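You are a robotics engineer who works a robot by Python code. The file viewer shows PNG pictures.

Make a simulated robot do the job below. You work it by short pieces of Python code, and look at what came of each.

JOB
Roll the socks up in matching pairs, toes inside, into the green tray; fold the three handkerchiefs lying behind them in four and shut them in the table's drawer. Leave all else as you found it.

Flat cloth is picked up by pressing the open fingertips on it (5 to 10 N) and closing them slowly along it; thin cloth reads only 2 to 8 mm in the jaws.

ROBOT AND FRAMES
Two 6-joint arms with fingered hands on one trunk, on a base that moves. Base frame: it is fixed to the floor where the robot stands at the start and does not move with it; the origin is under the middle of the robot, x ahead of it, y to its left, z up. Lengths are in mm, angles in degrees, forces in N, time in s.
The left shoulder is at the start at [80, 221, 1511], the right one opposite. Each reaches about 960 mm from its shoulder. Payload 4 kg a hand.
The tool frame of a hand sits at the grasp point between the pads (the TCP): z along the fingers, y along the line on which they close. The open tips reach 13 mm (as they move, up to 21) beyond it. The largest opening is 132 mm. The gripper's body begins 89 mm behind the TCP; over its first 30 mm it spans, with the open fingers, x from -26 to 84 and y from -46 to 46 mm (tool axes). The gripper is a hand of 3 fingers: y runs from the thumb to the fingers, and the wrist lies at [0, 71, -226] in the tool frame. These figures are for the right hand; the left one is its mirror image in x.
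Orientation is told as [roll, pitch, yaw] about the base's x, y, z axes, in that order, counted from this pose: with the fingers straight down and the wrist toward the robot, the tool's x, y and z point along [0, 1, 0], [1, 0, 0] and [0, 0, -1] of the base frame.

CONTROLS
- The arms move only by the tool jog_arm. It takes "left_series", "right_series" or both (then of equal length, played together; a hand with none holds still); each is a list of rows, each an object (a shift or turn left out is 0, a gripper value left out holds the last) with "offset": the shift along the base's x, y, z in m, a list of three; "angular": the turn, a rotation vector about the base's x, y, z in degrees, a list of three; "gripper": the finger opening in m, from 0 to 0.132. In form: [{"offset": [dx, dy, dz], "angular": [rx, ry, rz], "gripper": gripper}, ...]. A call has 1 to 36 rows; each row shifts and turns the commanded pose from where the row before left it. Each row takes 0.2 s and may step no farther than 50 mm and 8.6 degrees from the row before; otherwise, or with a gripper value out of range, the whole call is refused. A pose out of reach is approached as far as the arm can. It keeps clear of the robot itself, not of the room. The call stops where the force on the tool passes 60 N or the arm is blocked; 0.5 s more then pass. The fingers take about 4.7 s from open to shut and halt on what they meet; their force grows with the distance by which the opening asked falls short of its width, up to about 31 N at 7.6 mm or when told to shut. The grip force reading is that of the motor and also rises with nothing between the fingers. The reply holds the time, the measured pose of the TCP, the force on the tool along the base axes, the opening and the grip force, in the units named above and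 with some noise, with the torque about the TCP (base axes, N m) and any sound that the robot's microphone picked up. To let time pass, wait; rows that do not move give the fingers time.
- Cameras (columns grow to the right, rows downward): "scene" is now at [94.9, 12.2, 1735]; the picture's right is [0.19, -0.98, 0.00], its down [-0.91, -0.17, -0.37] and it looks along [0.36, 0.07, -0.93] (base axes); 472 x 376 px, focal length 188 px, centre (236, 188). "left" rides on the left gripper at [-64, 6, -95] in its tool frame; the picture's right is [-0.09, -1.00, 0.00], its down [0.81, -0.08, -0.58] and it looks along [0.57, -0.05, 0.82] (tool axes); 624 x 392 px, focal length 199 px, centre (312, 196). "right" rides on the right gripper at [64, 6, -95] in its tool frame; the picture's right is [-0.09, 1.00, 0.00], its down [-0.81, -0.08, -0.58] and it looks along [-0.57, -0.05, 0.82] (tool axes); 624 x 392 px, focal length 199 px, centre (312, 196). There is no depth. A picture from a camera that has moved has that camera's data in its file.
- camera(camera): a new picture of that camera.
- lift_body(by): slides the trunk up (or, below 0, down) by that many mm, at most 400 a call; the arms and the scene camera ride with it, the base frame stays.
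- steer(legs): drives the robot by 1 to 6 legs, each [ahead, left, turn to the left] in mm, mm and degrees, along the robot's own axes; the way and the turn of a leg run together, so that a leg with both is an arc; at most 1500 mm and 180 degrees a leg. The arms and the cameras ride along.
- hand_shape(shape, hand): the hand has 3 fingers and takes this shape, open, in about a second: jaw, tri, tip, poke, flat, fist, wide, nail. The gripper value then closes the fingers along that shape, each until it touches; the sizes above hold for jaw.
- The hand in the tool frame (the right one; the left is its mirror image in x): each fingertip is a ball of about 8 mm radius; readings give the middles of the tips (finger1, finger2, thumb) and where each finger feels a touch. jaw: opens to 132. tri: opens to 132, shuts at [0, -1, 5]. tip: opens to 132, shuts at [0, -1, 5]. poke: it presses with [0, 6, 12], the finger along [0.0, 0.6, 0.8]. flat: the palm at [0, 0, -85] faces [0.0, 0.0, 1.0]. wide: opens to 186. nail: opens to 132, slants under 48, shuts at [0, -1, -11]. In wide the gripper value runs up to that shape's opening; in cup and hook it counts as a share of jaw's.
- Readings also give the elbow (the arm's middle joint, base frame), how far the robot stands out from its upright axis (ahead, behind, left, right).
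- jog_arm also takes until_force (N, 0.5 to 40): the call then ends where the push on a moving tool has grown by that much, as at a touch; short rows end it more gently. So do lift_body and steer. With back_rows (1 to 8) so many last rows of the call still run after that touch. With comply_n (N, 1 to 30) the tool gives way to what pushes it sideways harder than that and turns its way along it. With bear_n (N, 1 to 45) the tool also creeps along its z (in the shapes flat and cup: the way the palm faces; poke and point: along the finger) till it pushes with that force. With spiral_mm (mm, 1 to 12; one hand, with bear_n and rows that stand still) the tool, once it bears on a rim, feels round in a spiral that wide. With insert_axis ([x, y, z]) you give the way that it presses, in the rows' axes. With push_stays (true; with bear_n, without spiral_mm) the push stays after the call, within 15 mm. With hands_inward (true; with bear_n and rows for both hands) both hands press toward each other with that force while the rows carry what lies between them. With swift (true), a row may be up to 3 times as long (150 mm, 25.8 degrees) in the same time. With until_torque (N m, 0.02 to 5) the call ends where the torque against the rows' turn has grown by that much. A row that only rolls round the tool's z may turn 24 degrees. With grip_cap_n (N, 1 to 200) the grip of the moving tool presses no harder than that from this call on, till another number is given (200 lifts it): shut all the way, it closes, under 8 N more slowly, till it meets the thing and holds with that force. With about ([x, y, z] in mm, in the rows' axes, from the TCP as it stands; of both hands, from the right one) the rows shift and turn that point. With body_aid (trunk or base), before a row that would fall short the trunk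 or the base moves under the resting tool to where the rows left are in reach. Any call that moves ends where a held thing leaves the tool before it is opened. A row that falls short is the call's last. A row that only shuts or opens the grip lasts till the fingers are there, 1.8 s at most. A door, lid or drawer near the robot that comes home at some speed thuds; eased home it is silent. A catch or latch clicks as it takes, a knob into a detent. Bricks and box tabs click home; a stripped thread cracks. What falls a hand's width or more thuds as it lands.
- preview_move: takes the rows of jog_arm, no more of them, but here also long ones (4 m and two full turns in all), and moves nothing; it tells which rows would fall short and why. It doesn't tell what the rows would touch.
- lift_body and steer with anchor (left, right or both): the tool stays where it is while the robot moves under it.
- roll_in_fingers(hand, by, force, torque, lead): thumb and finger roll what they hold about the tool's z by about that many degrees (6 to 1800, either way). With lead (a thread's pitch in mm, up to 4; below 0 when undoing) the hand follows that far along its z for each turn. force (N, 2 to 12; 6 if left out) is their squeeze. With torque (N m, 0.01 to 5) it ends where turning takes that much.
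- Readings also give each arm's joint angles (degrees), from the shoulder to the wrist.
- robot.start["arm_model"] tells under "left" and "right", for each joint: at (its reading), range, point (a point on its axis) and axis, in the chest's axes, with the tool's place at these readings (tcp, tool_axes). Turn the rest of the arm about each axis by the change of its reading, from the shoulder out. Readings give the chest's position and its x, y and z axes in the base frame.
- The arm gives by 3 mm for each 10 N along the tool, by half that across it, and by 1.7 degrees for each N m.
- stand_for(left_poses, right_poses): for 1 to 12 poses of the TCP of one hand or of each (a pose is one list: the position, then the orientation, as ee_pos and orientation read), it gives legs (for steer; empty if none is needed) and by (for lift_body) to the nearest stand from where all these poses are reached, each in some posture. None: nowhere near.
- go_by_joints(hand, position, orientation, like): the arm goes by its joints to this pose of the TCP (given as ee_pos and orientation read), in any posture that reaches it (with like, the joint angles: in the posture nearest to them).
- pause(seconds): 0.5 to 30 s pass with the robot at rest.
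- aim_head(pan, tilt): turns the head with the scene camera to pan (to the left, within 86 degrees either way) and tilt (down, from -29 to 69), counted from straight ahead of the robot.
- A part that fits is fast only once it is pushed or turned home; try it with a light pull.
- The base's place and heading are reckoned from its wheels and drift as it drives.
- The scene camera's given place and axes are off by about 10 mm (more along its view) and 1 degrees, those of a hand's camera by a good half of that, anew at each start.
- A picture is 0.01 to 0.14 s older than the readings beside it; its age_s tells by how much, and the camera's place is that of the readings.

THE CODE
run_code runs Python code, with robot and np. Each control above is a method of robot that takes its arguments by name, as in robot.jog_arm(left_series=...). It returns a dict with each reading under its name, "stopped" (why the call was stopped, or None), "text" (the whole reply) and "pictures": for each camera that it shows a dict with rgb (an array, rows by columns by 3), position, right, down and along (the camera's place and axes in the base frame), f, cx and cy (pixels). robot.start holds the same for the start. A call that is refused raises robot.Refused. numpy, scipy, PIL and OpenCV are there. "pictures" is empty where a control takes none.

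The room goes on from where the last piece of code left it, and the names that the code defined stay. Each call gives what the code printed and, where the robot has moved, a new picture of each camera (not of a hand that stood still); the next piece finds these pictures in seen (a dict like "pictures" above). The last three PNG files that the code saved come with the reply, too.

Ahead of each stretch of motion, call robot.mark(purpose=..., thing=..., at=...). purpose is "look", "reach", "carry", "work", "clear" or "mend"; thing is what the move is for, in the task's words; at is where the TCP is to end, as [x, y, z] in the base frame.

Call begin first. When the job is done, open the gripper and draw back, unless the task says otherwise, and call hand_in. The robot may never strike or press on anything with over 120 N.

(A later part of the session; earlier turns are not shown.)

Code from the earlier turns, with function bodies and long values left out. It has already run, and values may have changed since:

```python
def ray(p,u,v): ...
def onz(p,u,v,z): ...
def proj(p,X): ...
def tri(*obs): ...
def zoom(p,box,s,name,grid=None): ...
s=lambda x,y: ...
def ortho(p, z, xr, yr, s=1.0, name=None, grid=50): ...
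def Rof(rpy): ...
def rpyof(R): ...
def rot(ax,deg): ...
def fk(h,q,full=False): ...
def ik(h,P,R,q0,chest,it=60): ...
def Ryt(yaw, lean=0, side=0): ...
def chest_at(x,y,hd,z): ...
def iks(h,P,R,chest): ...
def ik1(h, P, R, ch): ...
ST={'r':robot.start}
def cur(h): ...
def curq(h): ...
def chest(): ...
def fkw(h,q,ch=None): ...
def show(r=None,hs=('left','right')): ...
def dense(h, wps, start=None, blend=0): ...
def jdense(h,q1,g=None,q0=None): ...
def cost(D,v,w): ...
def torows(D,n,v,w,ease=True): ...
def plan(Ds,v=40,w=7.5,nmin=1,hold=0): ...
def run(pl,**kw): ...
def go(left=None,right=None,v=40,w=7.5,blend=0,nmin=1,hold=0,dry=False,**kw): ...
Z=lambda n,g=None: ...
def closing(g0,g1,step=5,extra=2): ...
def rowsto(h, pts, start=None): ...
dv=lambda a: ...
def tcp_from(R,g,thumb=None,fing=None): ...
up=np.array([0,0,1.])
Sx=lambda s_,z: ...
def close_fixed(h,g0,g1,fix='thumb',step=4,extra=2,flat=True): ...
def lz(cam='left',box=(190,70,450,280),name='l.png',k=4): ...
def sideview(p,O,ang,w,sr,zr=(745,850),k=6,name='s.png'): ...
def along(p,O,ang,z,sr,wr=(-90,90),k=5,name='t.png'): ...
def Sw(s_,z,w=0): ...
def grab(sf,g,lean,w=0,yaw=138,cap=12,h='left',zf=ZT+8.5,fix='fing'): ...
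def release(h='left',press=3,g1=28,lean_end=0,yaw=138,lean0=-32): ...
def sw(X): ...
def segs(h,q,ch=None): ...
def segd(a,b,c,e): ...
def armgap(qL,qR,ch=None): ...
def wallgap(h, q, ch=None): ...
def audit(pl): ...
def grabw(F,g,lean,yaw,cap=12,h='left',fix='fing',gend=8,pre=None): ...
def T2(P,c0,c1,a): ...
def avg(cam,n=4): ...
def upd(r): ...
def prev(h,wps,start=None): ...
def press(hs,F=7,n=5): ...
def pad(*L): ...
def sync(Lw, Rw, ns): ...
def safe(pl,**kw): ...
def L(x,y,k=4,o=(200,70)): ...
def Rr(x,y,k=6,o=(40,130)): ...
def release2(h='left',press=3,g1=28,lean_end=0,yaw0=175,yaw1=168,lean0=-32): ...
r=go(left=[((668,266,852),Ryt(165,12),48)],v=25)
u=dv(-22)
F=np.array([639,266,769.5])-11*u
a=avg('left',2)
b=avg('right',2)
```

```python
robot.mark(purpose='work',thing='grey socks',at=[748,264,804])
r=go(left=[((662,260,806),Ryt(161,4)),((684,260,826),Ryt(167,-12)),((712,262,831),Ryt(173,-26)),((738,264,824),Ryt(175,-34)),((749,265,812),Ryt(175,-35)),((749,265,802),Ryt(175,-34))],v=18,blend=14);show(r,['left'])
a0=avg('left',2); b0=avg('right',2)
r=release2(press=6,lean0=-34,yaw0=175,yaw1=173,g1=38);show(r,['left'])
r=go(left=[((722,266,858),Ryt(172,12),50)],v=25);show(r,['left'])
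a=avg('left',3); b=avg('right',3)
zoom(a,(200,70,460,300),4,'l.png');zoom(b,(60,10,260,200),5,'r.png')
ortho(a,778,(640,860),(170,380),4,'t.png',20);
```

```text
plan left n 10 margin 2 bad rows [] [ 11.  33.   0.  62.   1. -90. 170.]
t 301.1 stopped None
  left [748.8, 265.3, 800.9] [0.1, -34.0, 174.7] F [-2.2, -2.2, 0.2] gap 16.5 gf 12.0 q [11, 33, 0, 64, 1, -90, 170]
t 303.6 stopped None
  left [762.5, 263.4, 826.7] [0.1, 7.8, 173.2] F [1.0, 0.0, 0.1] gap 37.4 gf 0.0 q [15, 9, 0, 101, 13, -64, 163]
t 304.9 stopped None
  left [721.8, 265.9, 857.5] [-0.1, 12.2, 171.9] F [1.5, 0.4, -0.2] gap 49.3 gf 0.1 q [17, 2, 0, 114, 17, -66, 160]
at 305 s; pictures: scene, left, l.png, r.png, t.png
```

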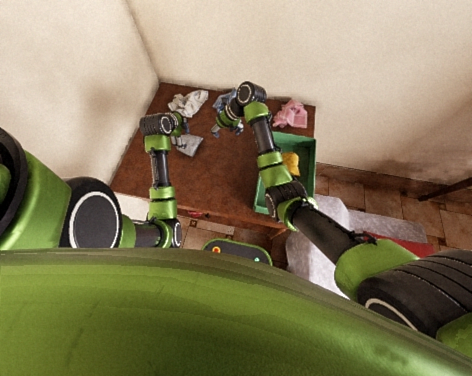

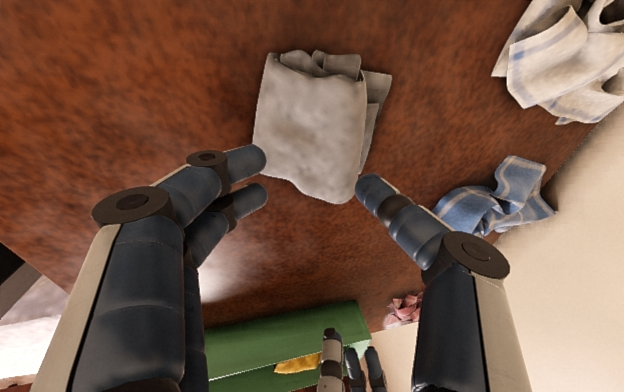

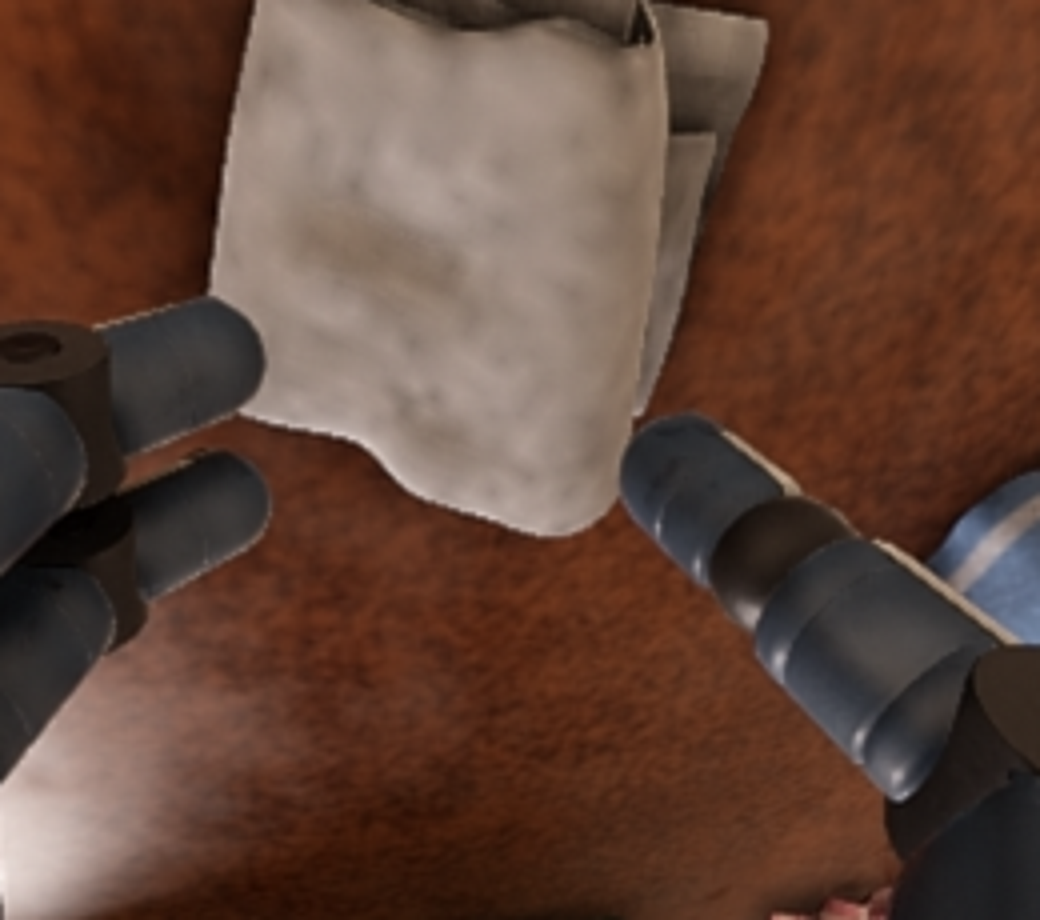

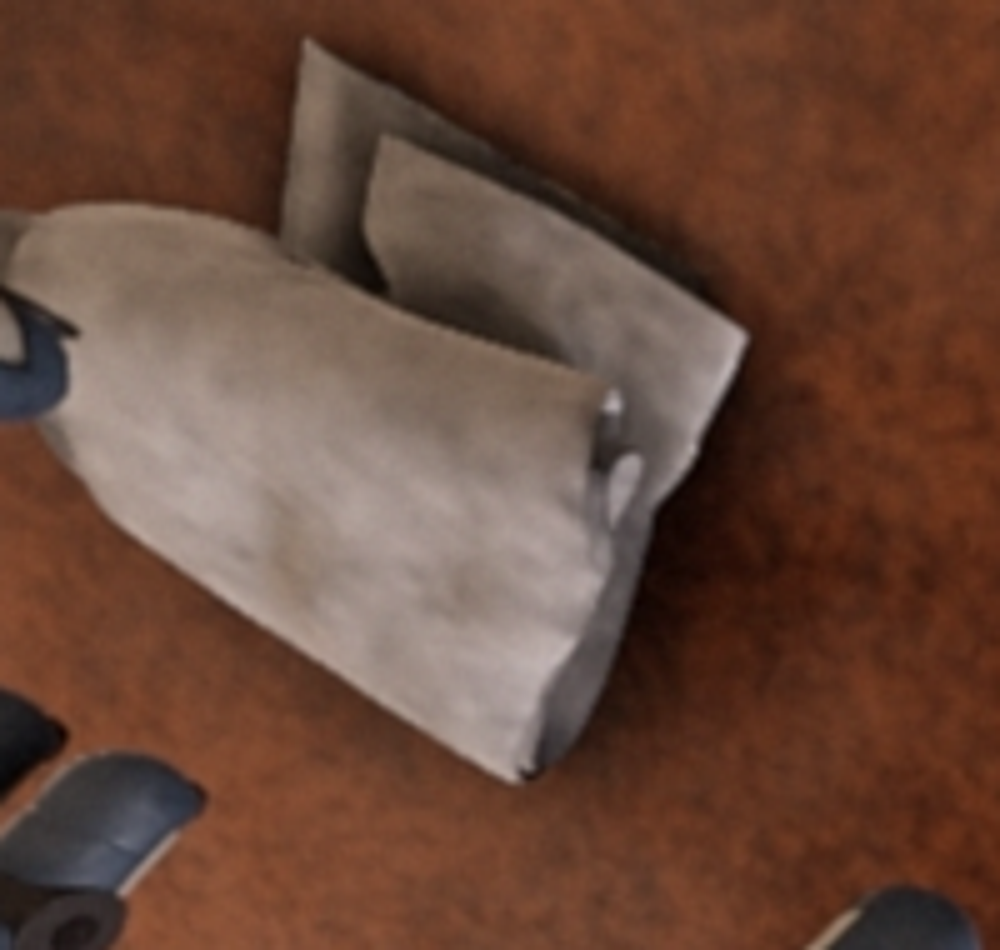

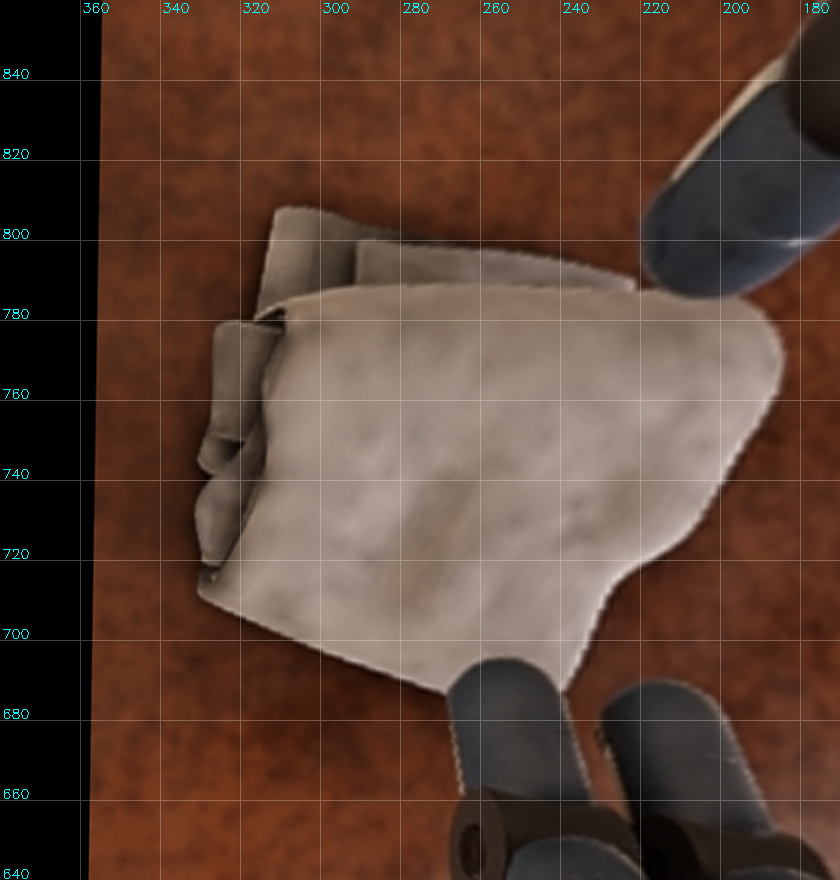

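```python
robot.mark(purpose='reach',thing='grey socks',at=[742,266,777])
R=Ryt(167,0)
r=go(left=[((738,266,845),Ryt(167,4),106),((742,266,820),R,106)],v=12);
r=go(left=[((742,266,777),R,106)],v=16);show(r,['left'])
a=avg('left',2); b=avg('right',2)
zoom(a,(150,30,510,300),3,'l.png');zoom(b,(60,10,260,200),5,'r.png')
```

```text
t 307.7 stopped None
  left [742.3, 266.3, 776.9] [0.3, 0.2, 167.0] F [0.2, -0.6, 1.2] gap 107.1 gf 0.1 q [15, 9, 0, 94, 16, -66, 156]
at 308 s; pictures: scene, left, l.png, r.png
```

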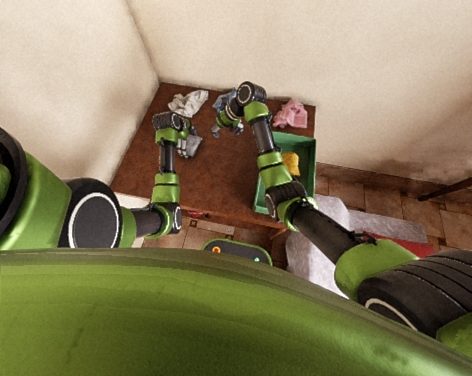

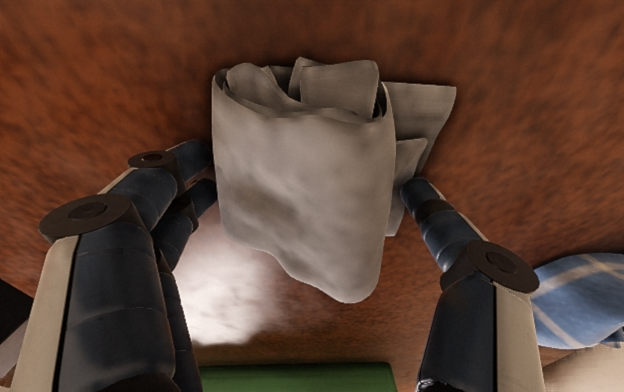

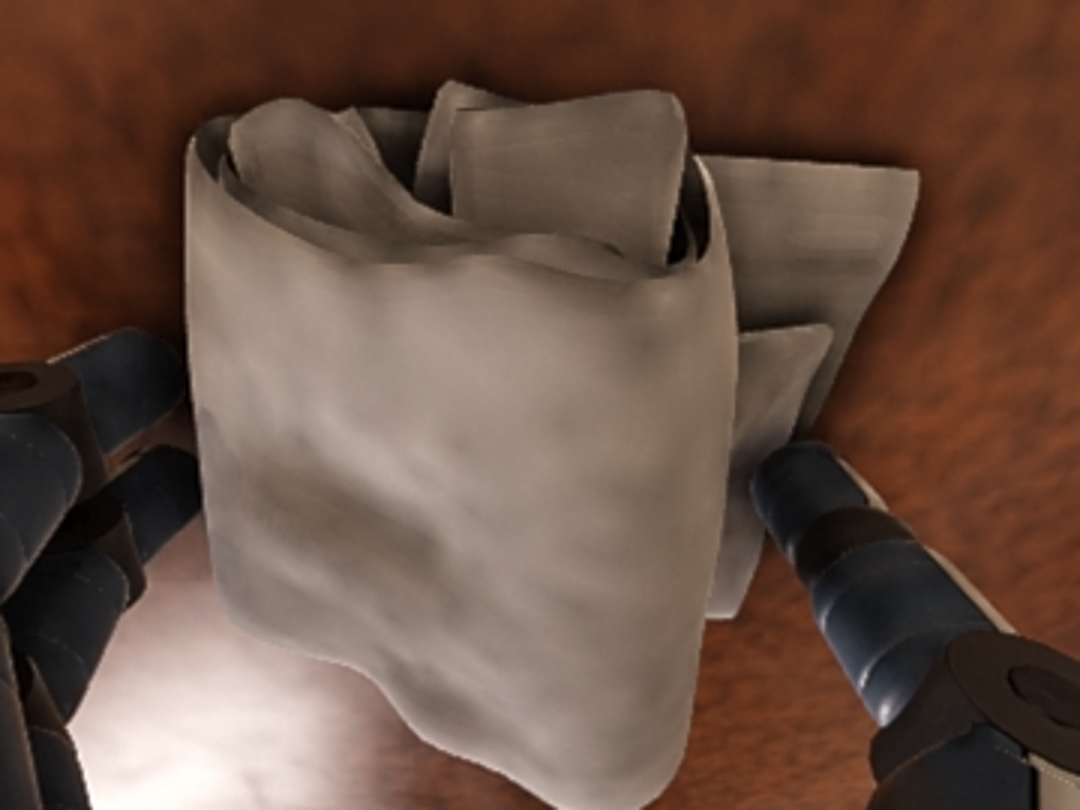

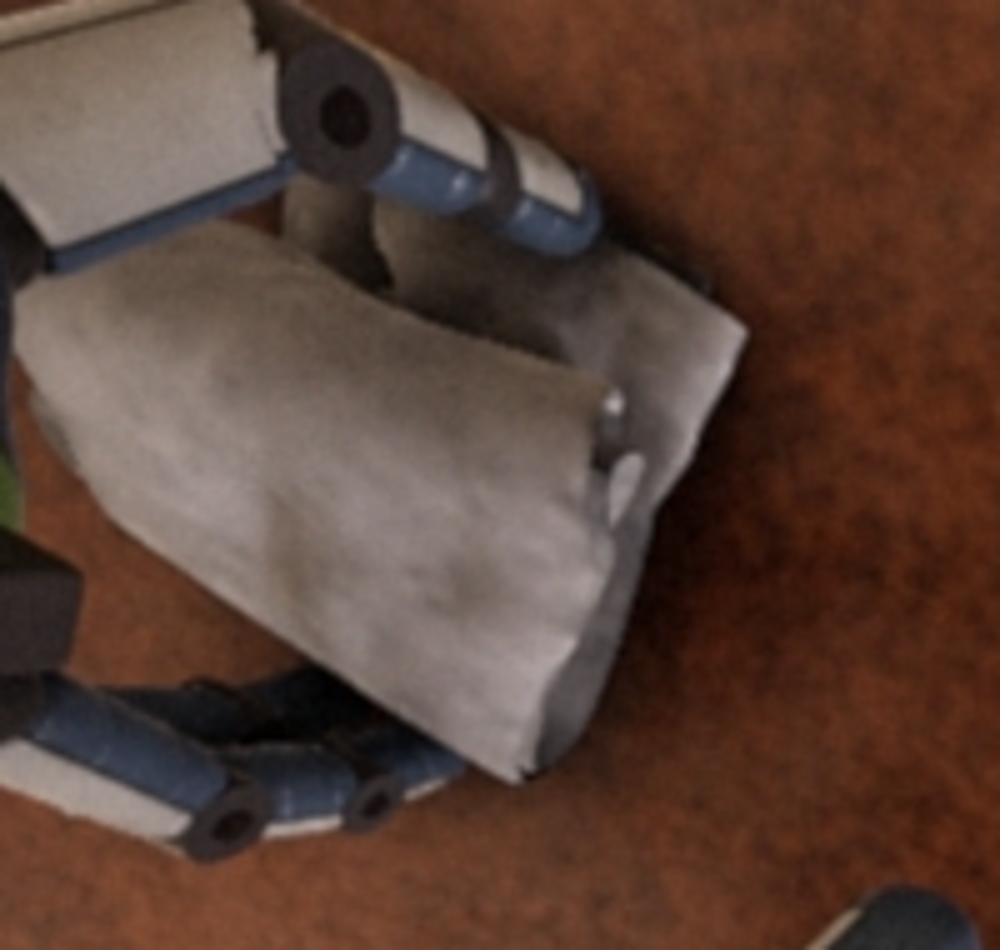

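```python
rows=[{'offset':[0,0,-0.003]}]+closing(106,48,6,1)
r=upd(robot.jog_arm(left_series=rows,grip_cap_n=6));show(r,['left'])
a=avg('left',2); b=avg('right',2)
zoom(a,(150,30,510,300),3,'l.png');zoom(b,(60,10,260,200),5,'r.png')
```

```text
t 310.7 stopped None
  left [742.3, 265.9, 774.1] [0.4, 0.3, 166.9] F [0.3, 0.0, 1.5] gap 41.8 gf 2.6 q [15, 9, 0, 94, 16, -66, 155]
at 311 s; pictures: scene, left, l.png, r.png
```

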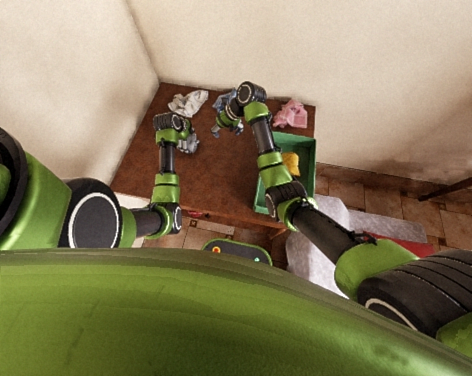

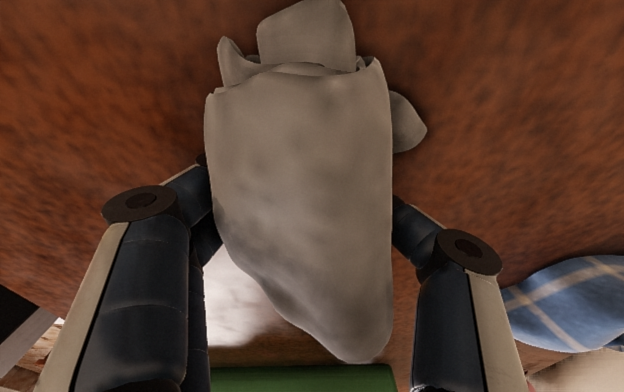

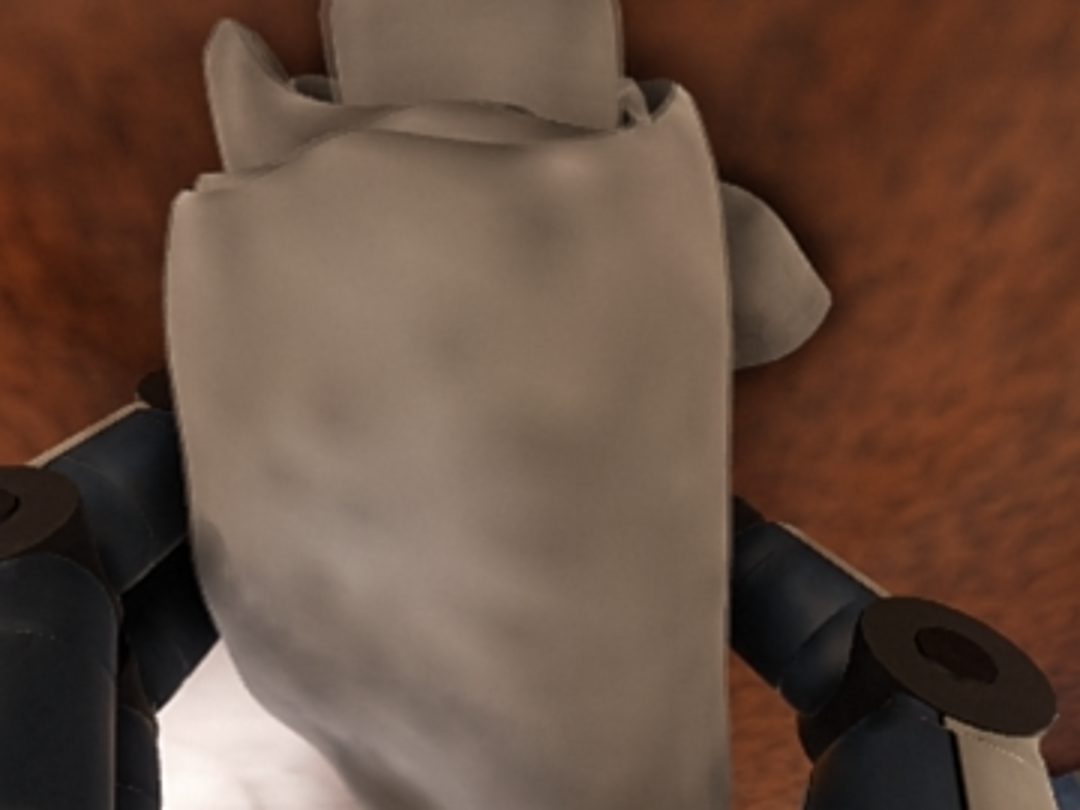

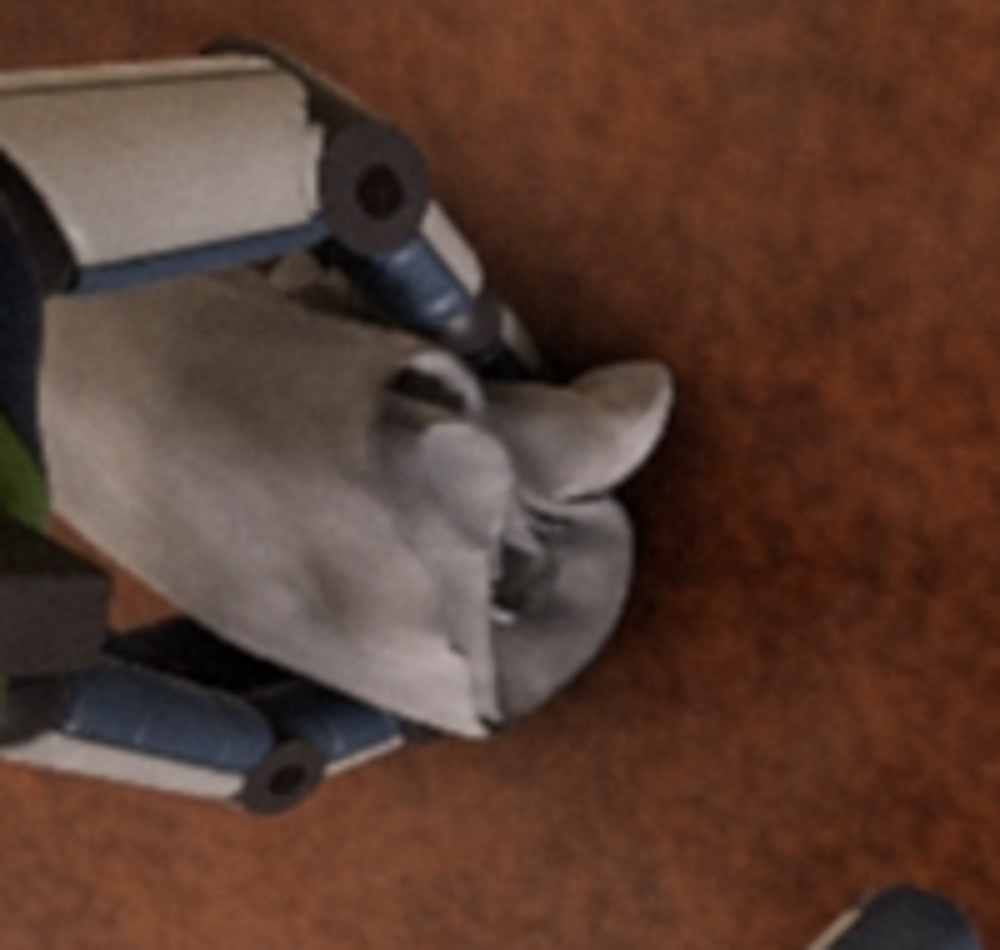

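```python
robot.mark(purpose='carry',thing='grey socks',at=[540,-178,790])
r=upd(robot.jog_arm(left_series=Z(2,40)+[{'offset':[0,0,0.008]},{'offset':[0,0,0.016]},{'offset':[-0.003,-0.002,0.024]},{'offset':[-0.005,-0.005,0.022]}],grip_cap_n=6));show(r)
a=avg('left',2); b=avg('right',2)
zoom(b,(0,0,260,220),4,'r.png')
```

```text
>> stopped in row 6 (left hand): the held thing left the tool; the commanded pose is now the measured one
t 312.9 stopped stopped in row 6 (left hand): the held thing left the tool; the commanded pose is now the measured one
  left [739.1, 264.1, 821.8] [0.4, 0.3, 166.9] F [0.0, -0.4, -0.7] gap 40.3 gf 0.1 q [15, 10, 0, 101, 16, -73, 158]
  right [744.9, 80.4, 890.4] [14.9, 0.2, -65.1] F [-0.6, 0.1, 0.3] gap 69.1 gf 0.0 q [-28, 33, 0, 77, 41, -94, 92]
at 313 s; pictures: scene, left, r.png
```

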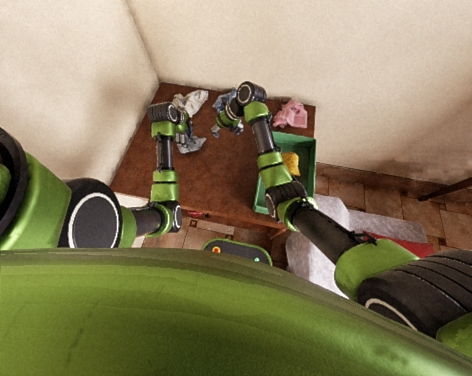

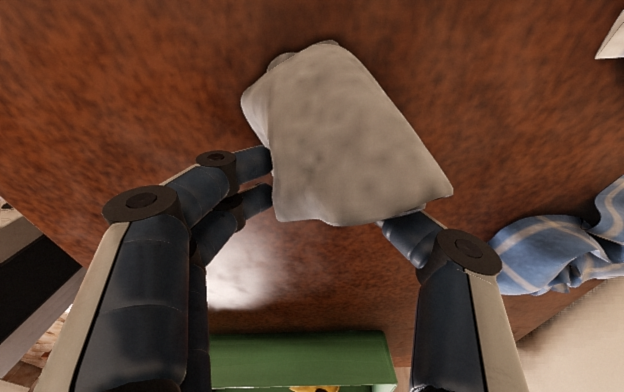

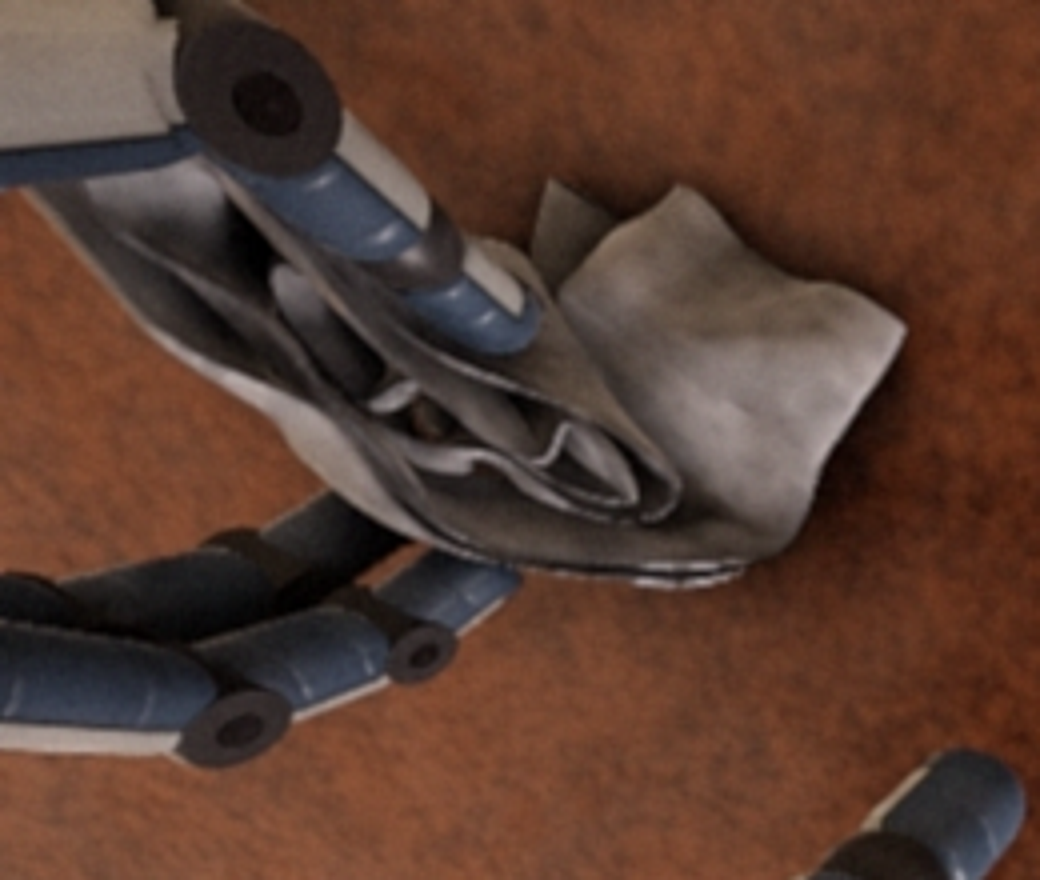

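```python
a=avg('left',3); b=avg('right',3); c=avg('scene',4)
zoom(a,(200,20,500,280),4,'l.png');zoom(b,(0,0,260,220),4,'r.png');zoom(c,(155,110,225,170),14,'s.png')
print(a['position'],b['position'])
print(tri((a,452,193),(b,5,46)))
for z in (770,800,830,850): print(z,[onz(a,*p,z).round() for p in [(452,193),(275,220),(330,42),(243,98),(370,222)]])
```

```text
[747.5 328.  916.4] [781.1  89.6 997.8]
(array([770.51036736, 285.69211319, 865.07696459]), [14.1987306004439, 14.198730600444035])
770 [array([859., 210., 770.]), array([694., 200., 770.]), array([759., 332., 770.]), array([699., 310., 770.]), array([787., 185., 770.])]
800 [array([836., 234., 800.]), array([705., 227., 800.]), array([757., 331., 800.]), array([709., 314., 800.]), array([779., 214., 800.])]
830 [array([813., 259., 830.]), array([716., 253., 830.]), array([754., 330., 830.]), array([719., 318., 830.]), array([771., 243., 830.])]
850 [array([798., 275., 850.]), array([723., 270., 850.]), array([753., 330., 850.]), array([726., 320., 850.]), array([766., 263., 850.])]
at 314 s; pictures: l.png, r.png, s.png
```

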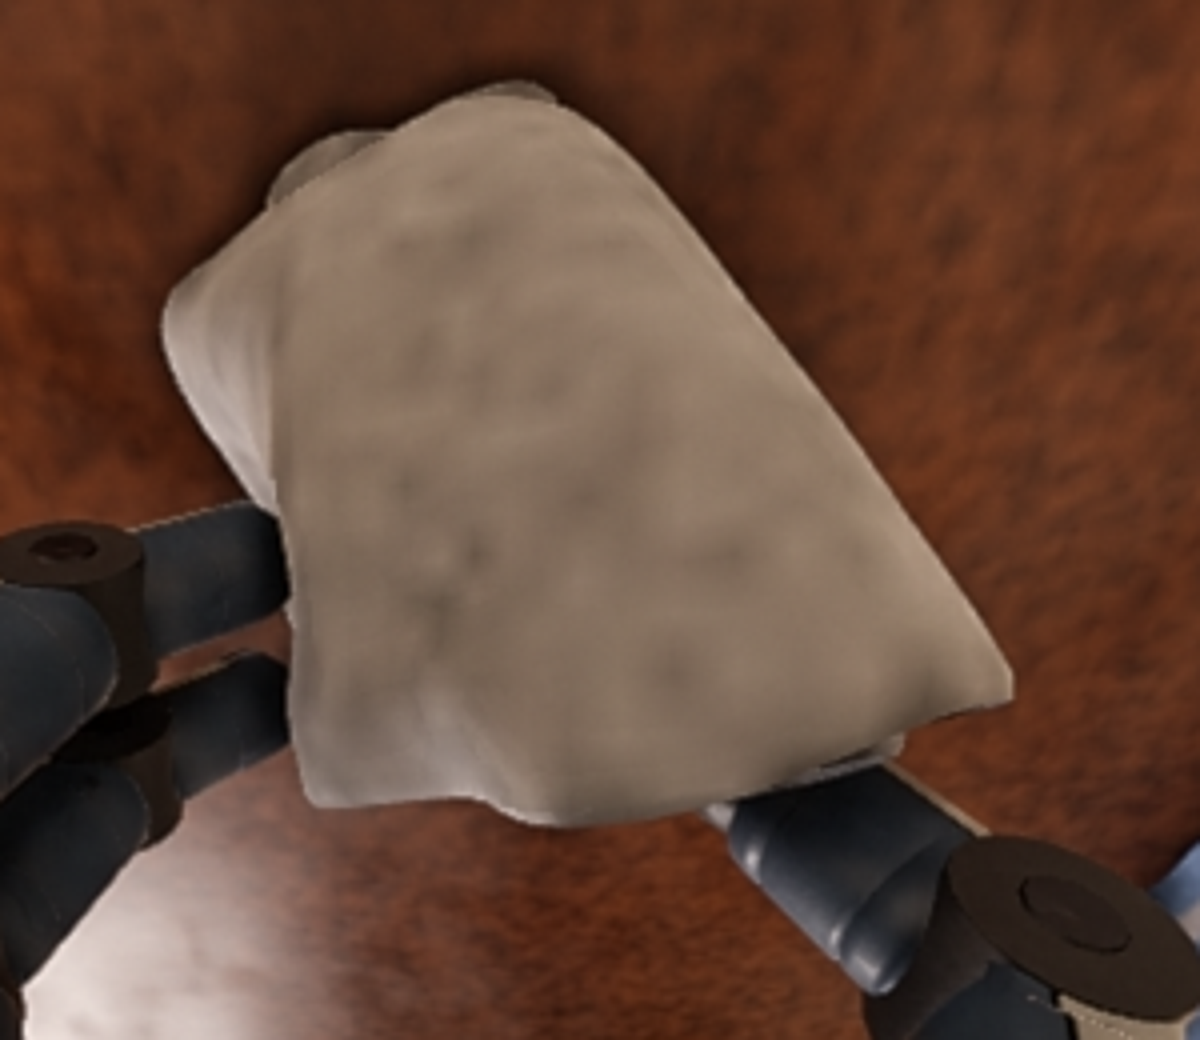

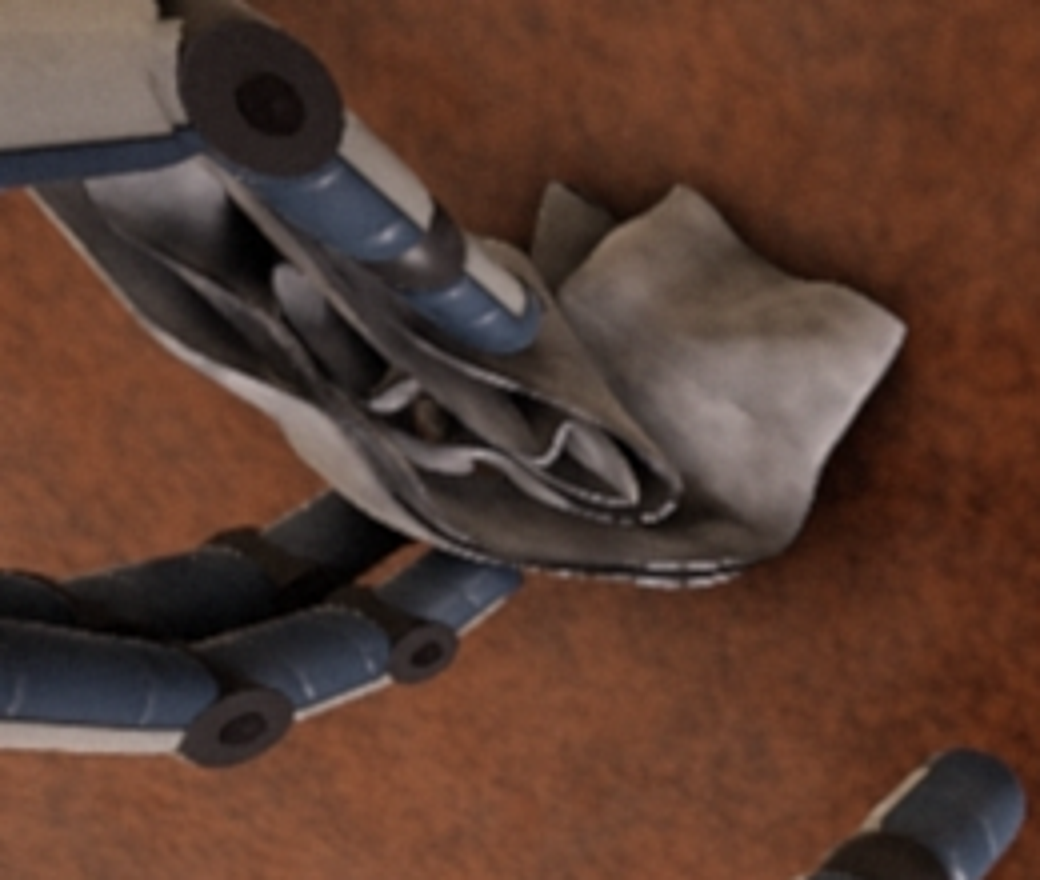

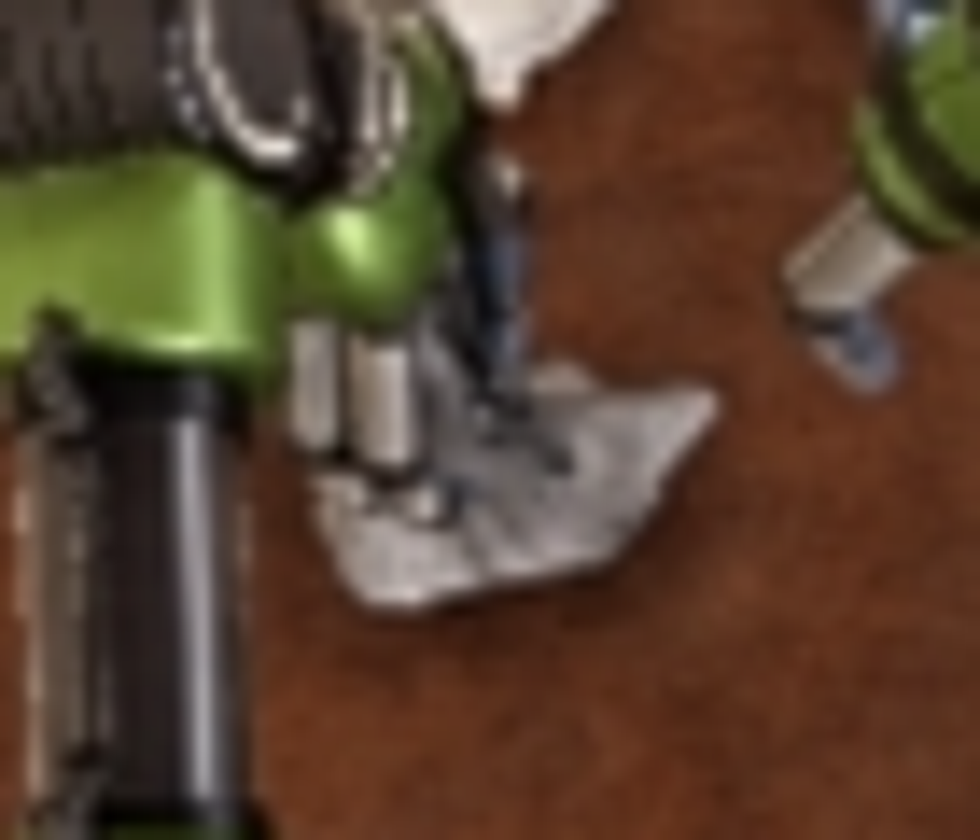

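```python
robot.mark(purpose='mend',thing='grey socks',at=[748,260,790])
P,R=cur('left');n=10
pts=[]
for k in range(1,n+1):
    t=k/n;g=40+(100-40)*t;tz=min(1,t*1.6)
    pts.append((P+np.array([12*t,-5*t,-32*tz]),R,g))
r=upd(robot.jog_arm(left_series=rowsto('left',pts)));show(r,['left'])
a=avg('left',3); b=avg('right',3)
zoom(a,(150,20,510,320),3,'l.png');zoom(b,(0,0,260,220),4,'r.png')
```

```text
t 316.3 stopped None
  left [750.9, 259.4, 789.9] [0.4, 0.3, 166.9] F [0.0, -0.1, 0.2] gap 100.5 gf 0.2 q [14, 11, 0, 94, 15, -68, 157]
at 316 s; pictures: scene, left, l.png, r.png
```

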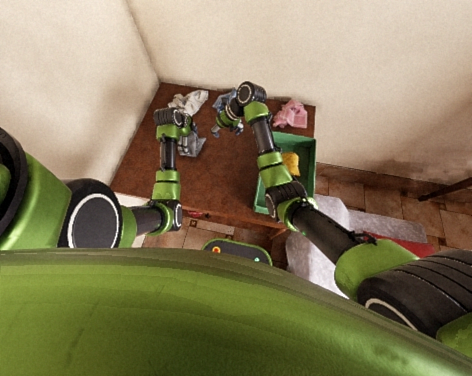

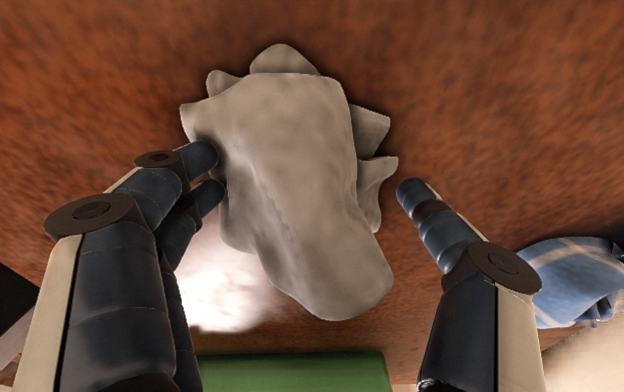

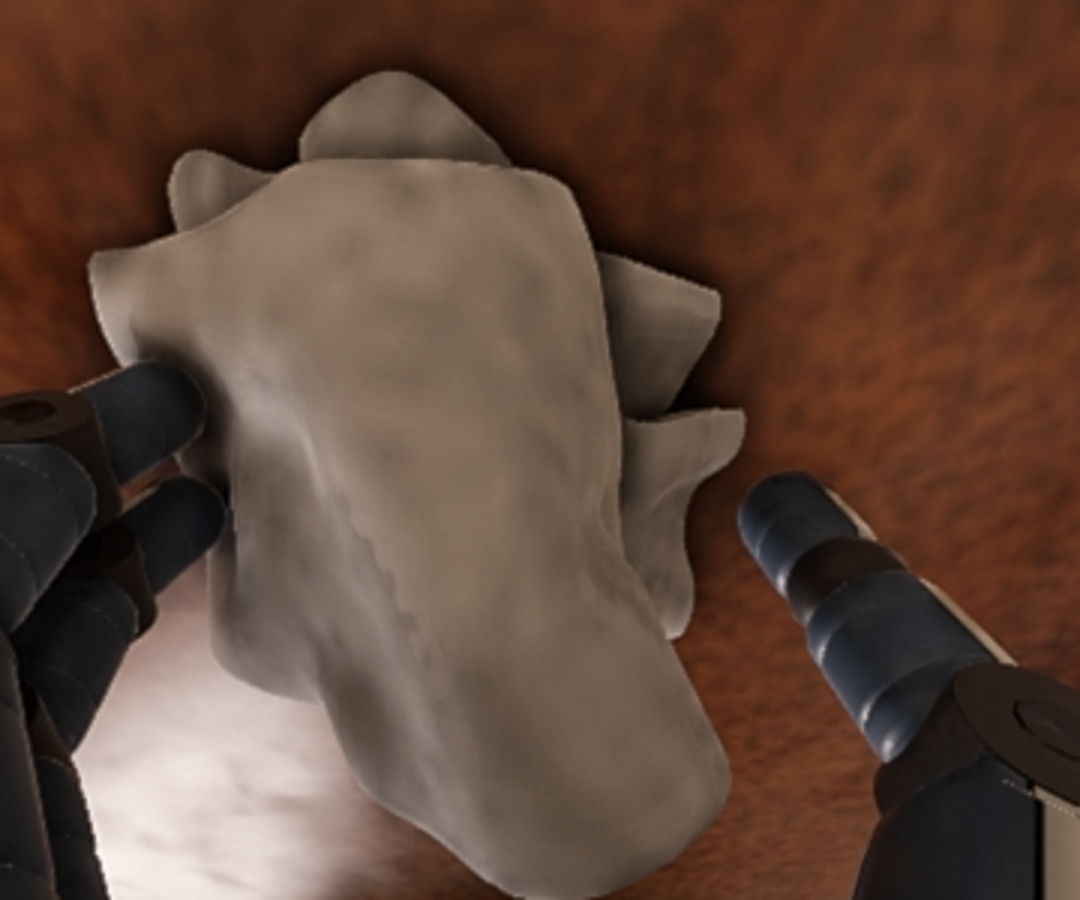

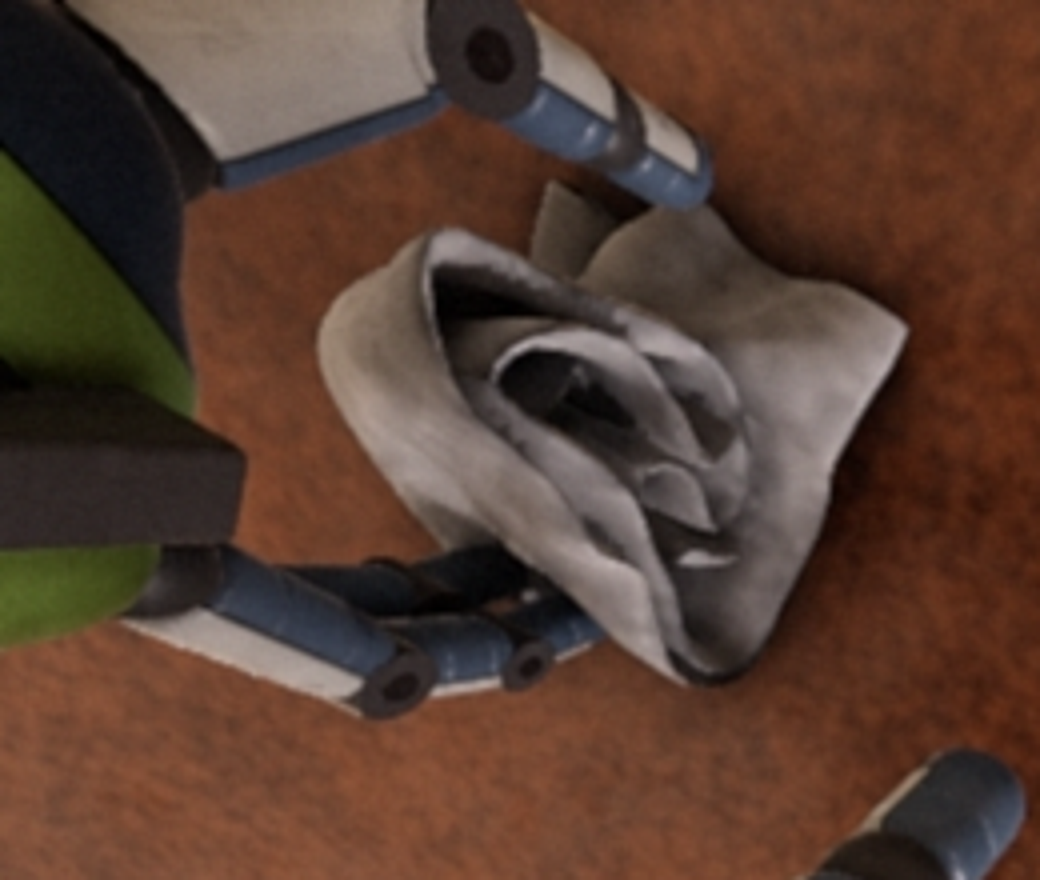

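```python
r=go(left=[((748,262,812),Ryt(167,2),100),((728,268,850),Ryt(168,12),60)],v=16,blend=12);show(r,['left'])
a=avg('left',3); b=avg('right',3)
zoom(a,(200,20,460,260),4,'l.png');zoom(b,(30,10,260,210),4.5,'r.png')
ortho(a,778,(640,860),(170,380),4,'t.png',20);
```

```text
t 318.2 stopped None
  left [728.9, 267.5, 850.1] [0.0, 11.9, 167.9] F [1.5, 0.3, -0.1] gap 60.3 gf 0.0 q [18, 3, 0, 111, 21, -66, 155]
at 318 s; pictures: scene, left, l.png, r.png, t.png
```

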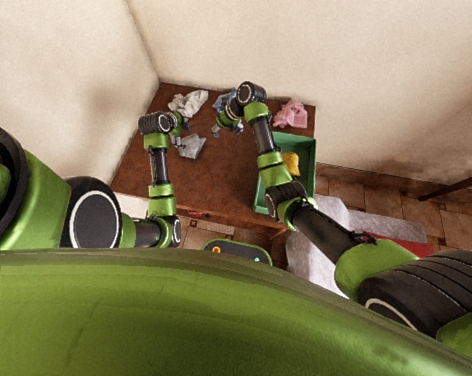

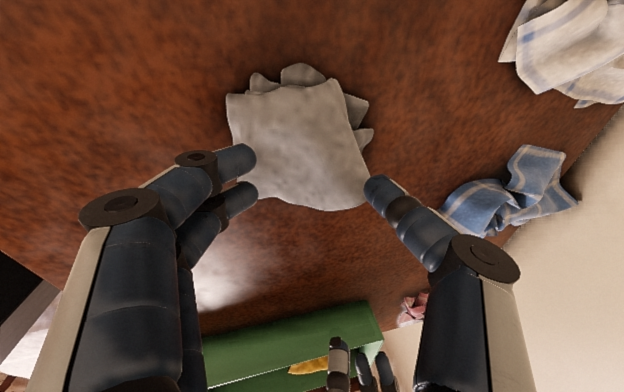

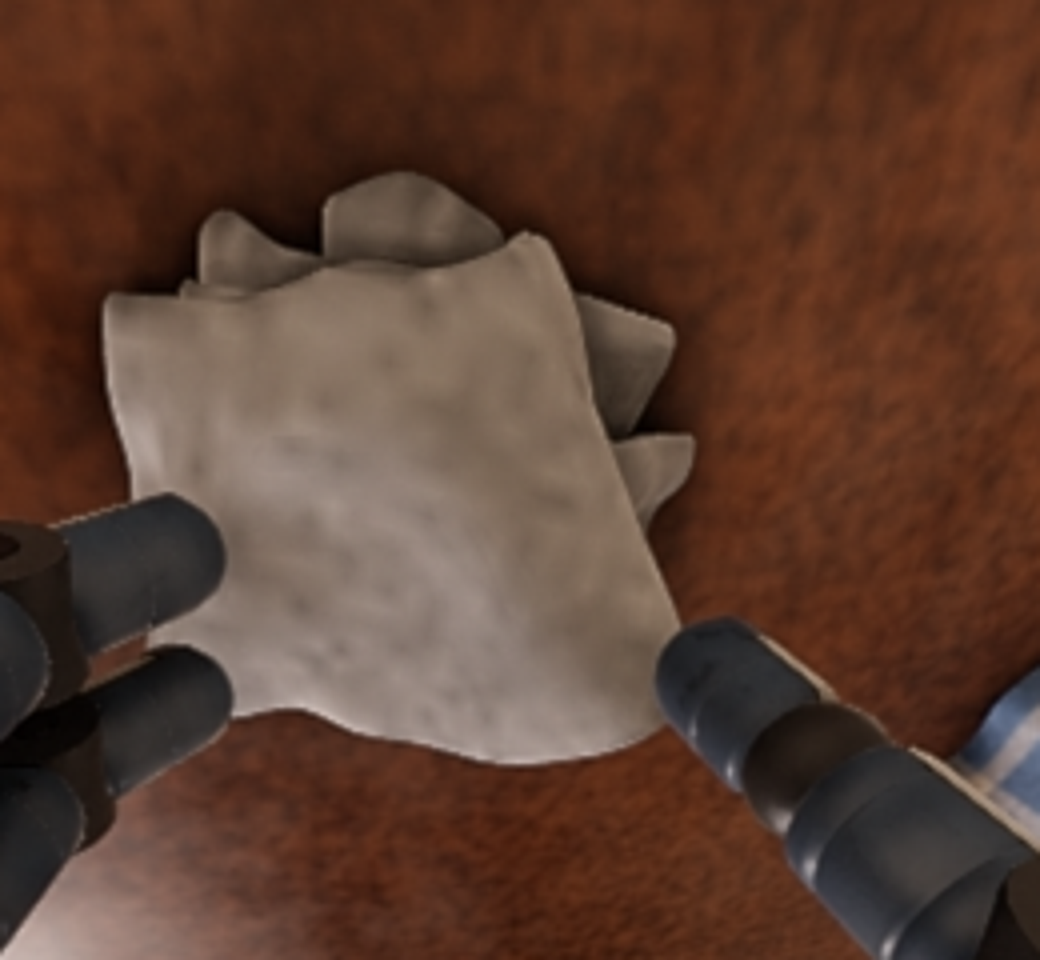

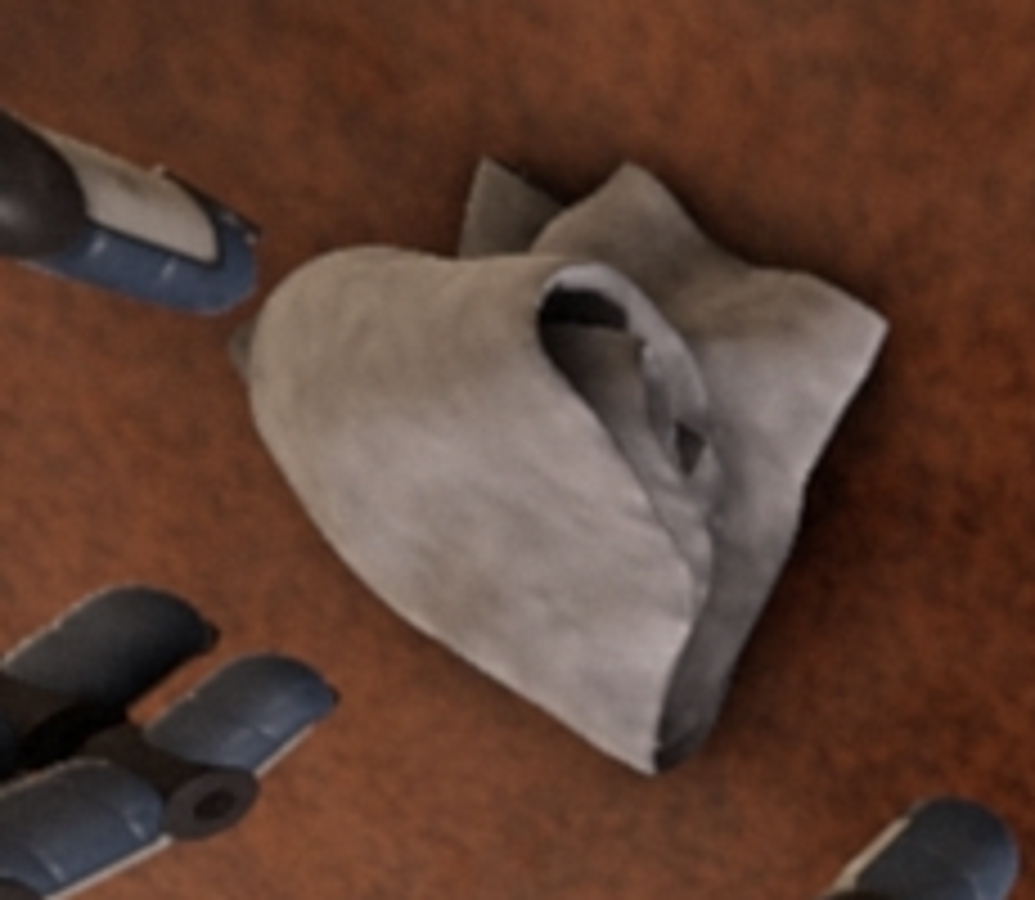

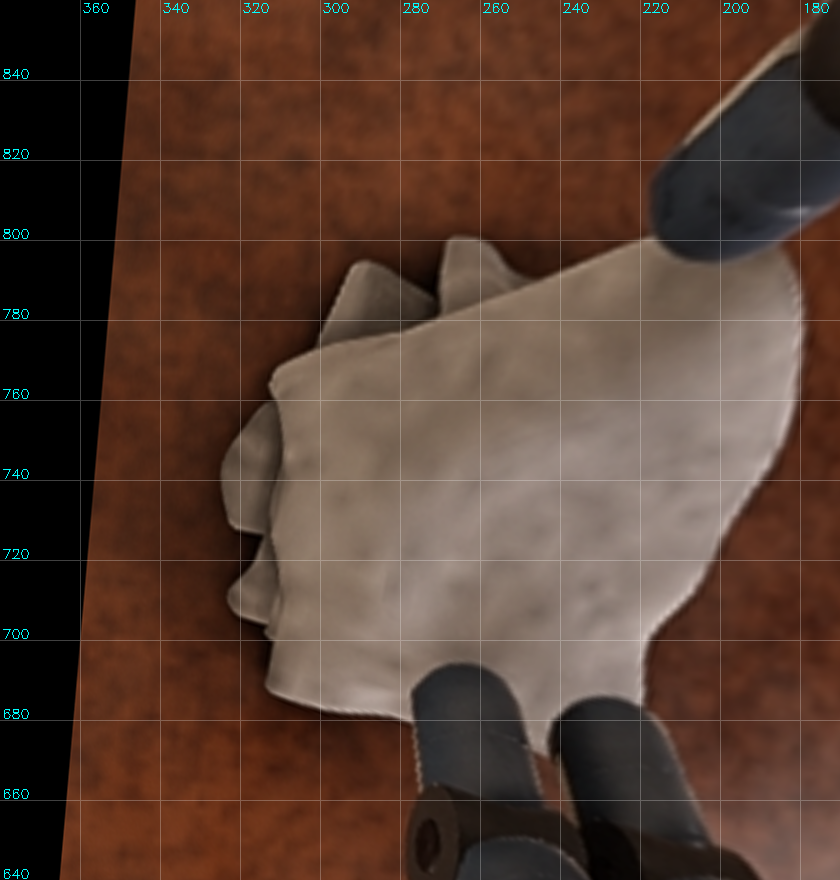

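```python
robot.mark(purpose='reach',thing='grey socks',at=[704,270,784])
u=dv(-10);F=np.array([680,273,769.5])-11*u
grabw(F,58,15,170,cap=12,fix=0.0,gend=18)
a=avg('left',2); b=avg('right',2)
zoom(a,(170,20,460,320),3.4,'l.png');zoom(b,(30,10,260,210),4.5,'r.png')
```

```text
t 320.1 stopped None
  left [702.2, 269.4, 784.2] [0.0, 15.3, 170.2] F [1.2, 0.3, 1.4] gap 58.3 gf 0.1 q [19, -5, 0, 107, 25, -52, 150]
t 323.2 stopped None
  left [702.3, 268.9, 784.1] [-0.1, 15.2, 170.2] F [1.1, 0.7, 2.2] gap 16.9 gf 12.2 q [19, -5, 0, 107, 24, -52, 150]
at 324 s; pictures: scene, left, l.png, r.png
```

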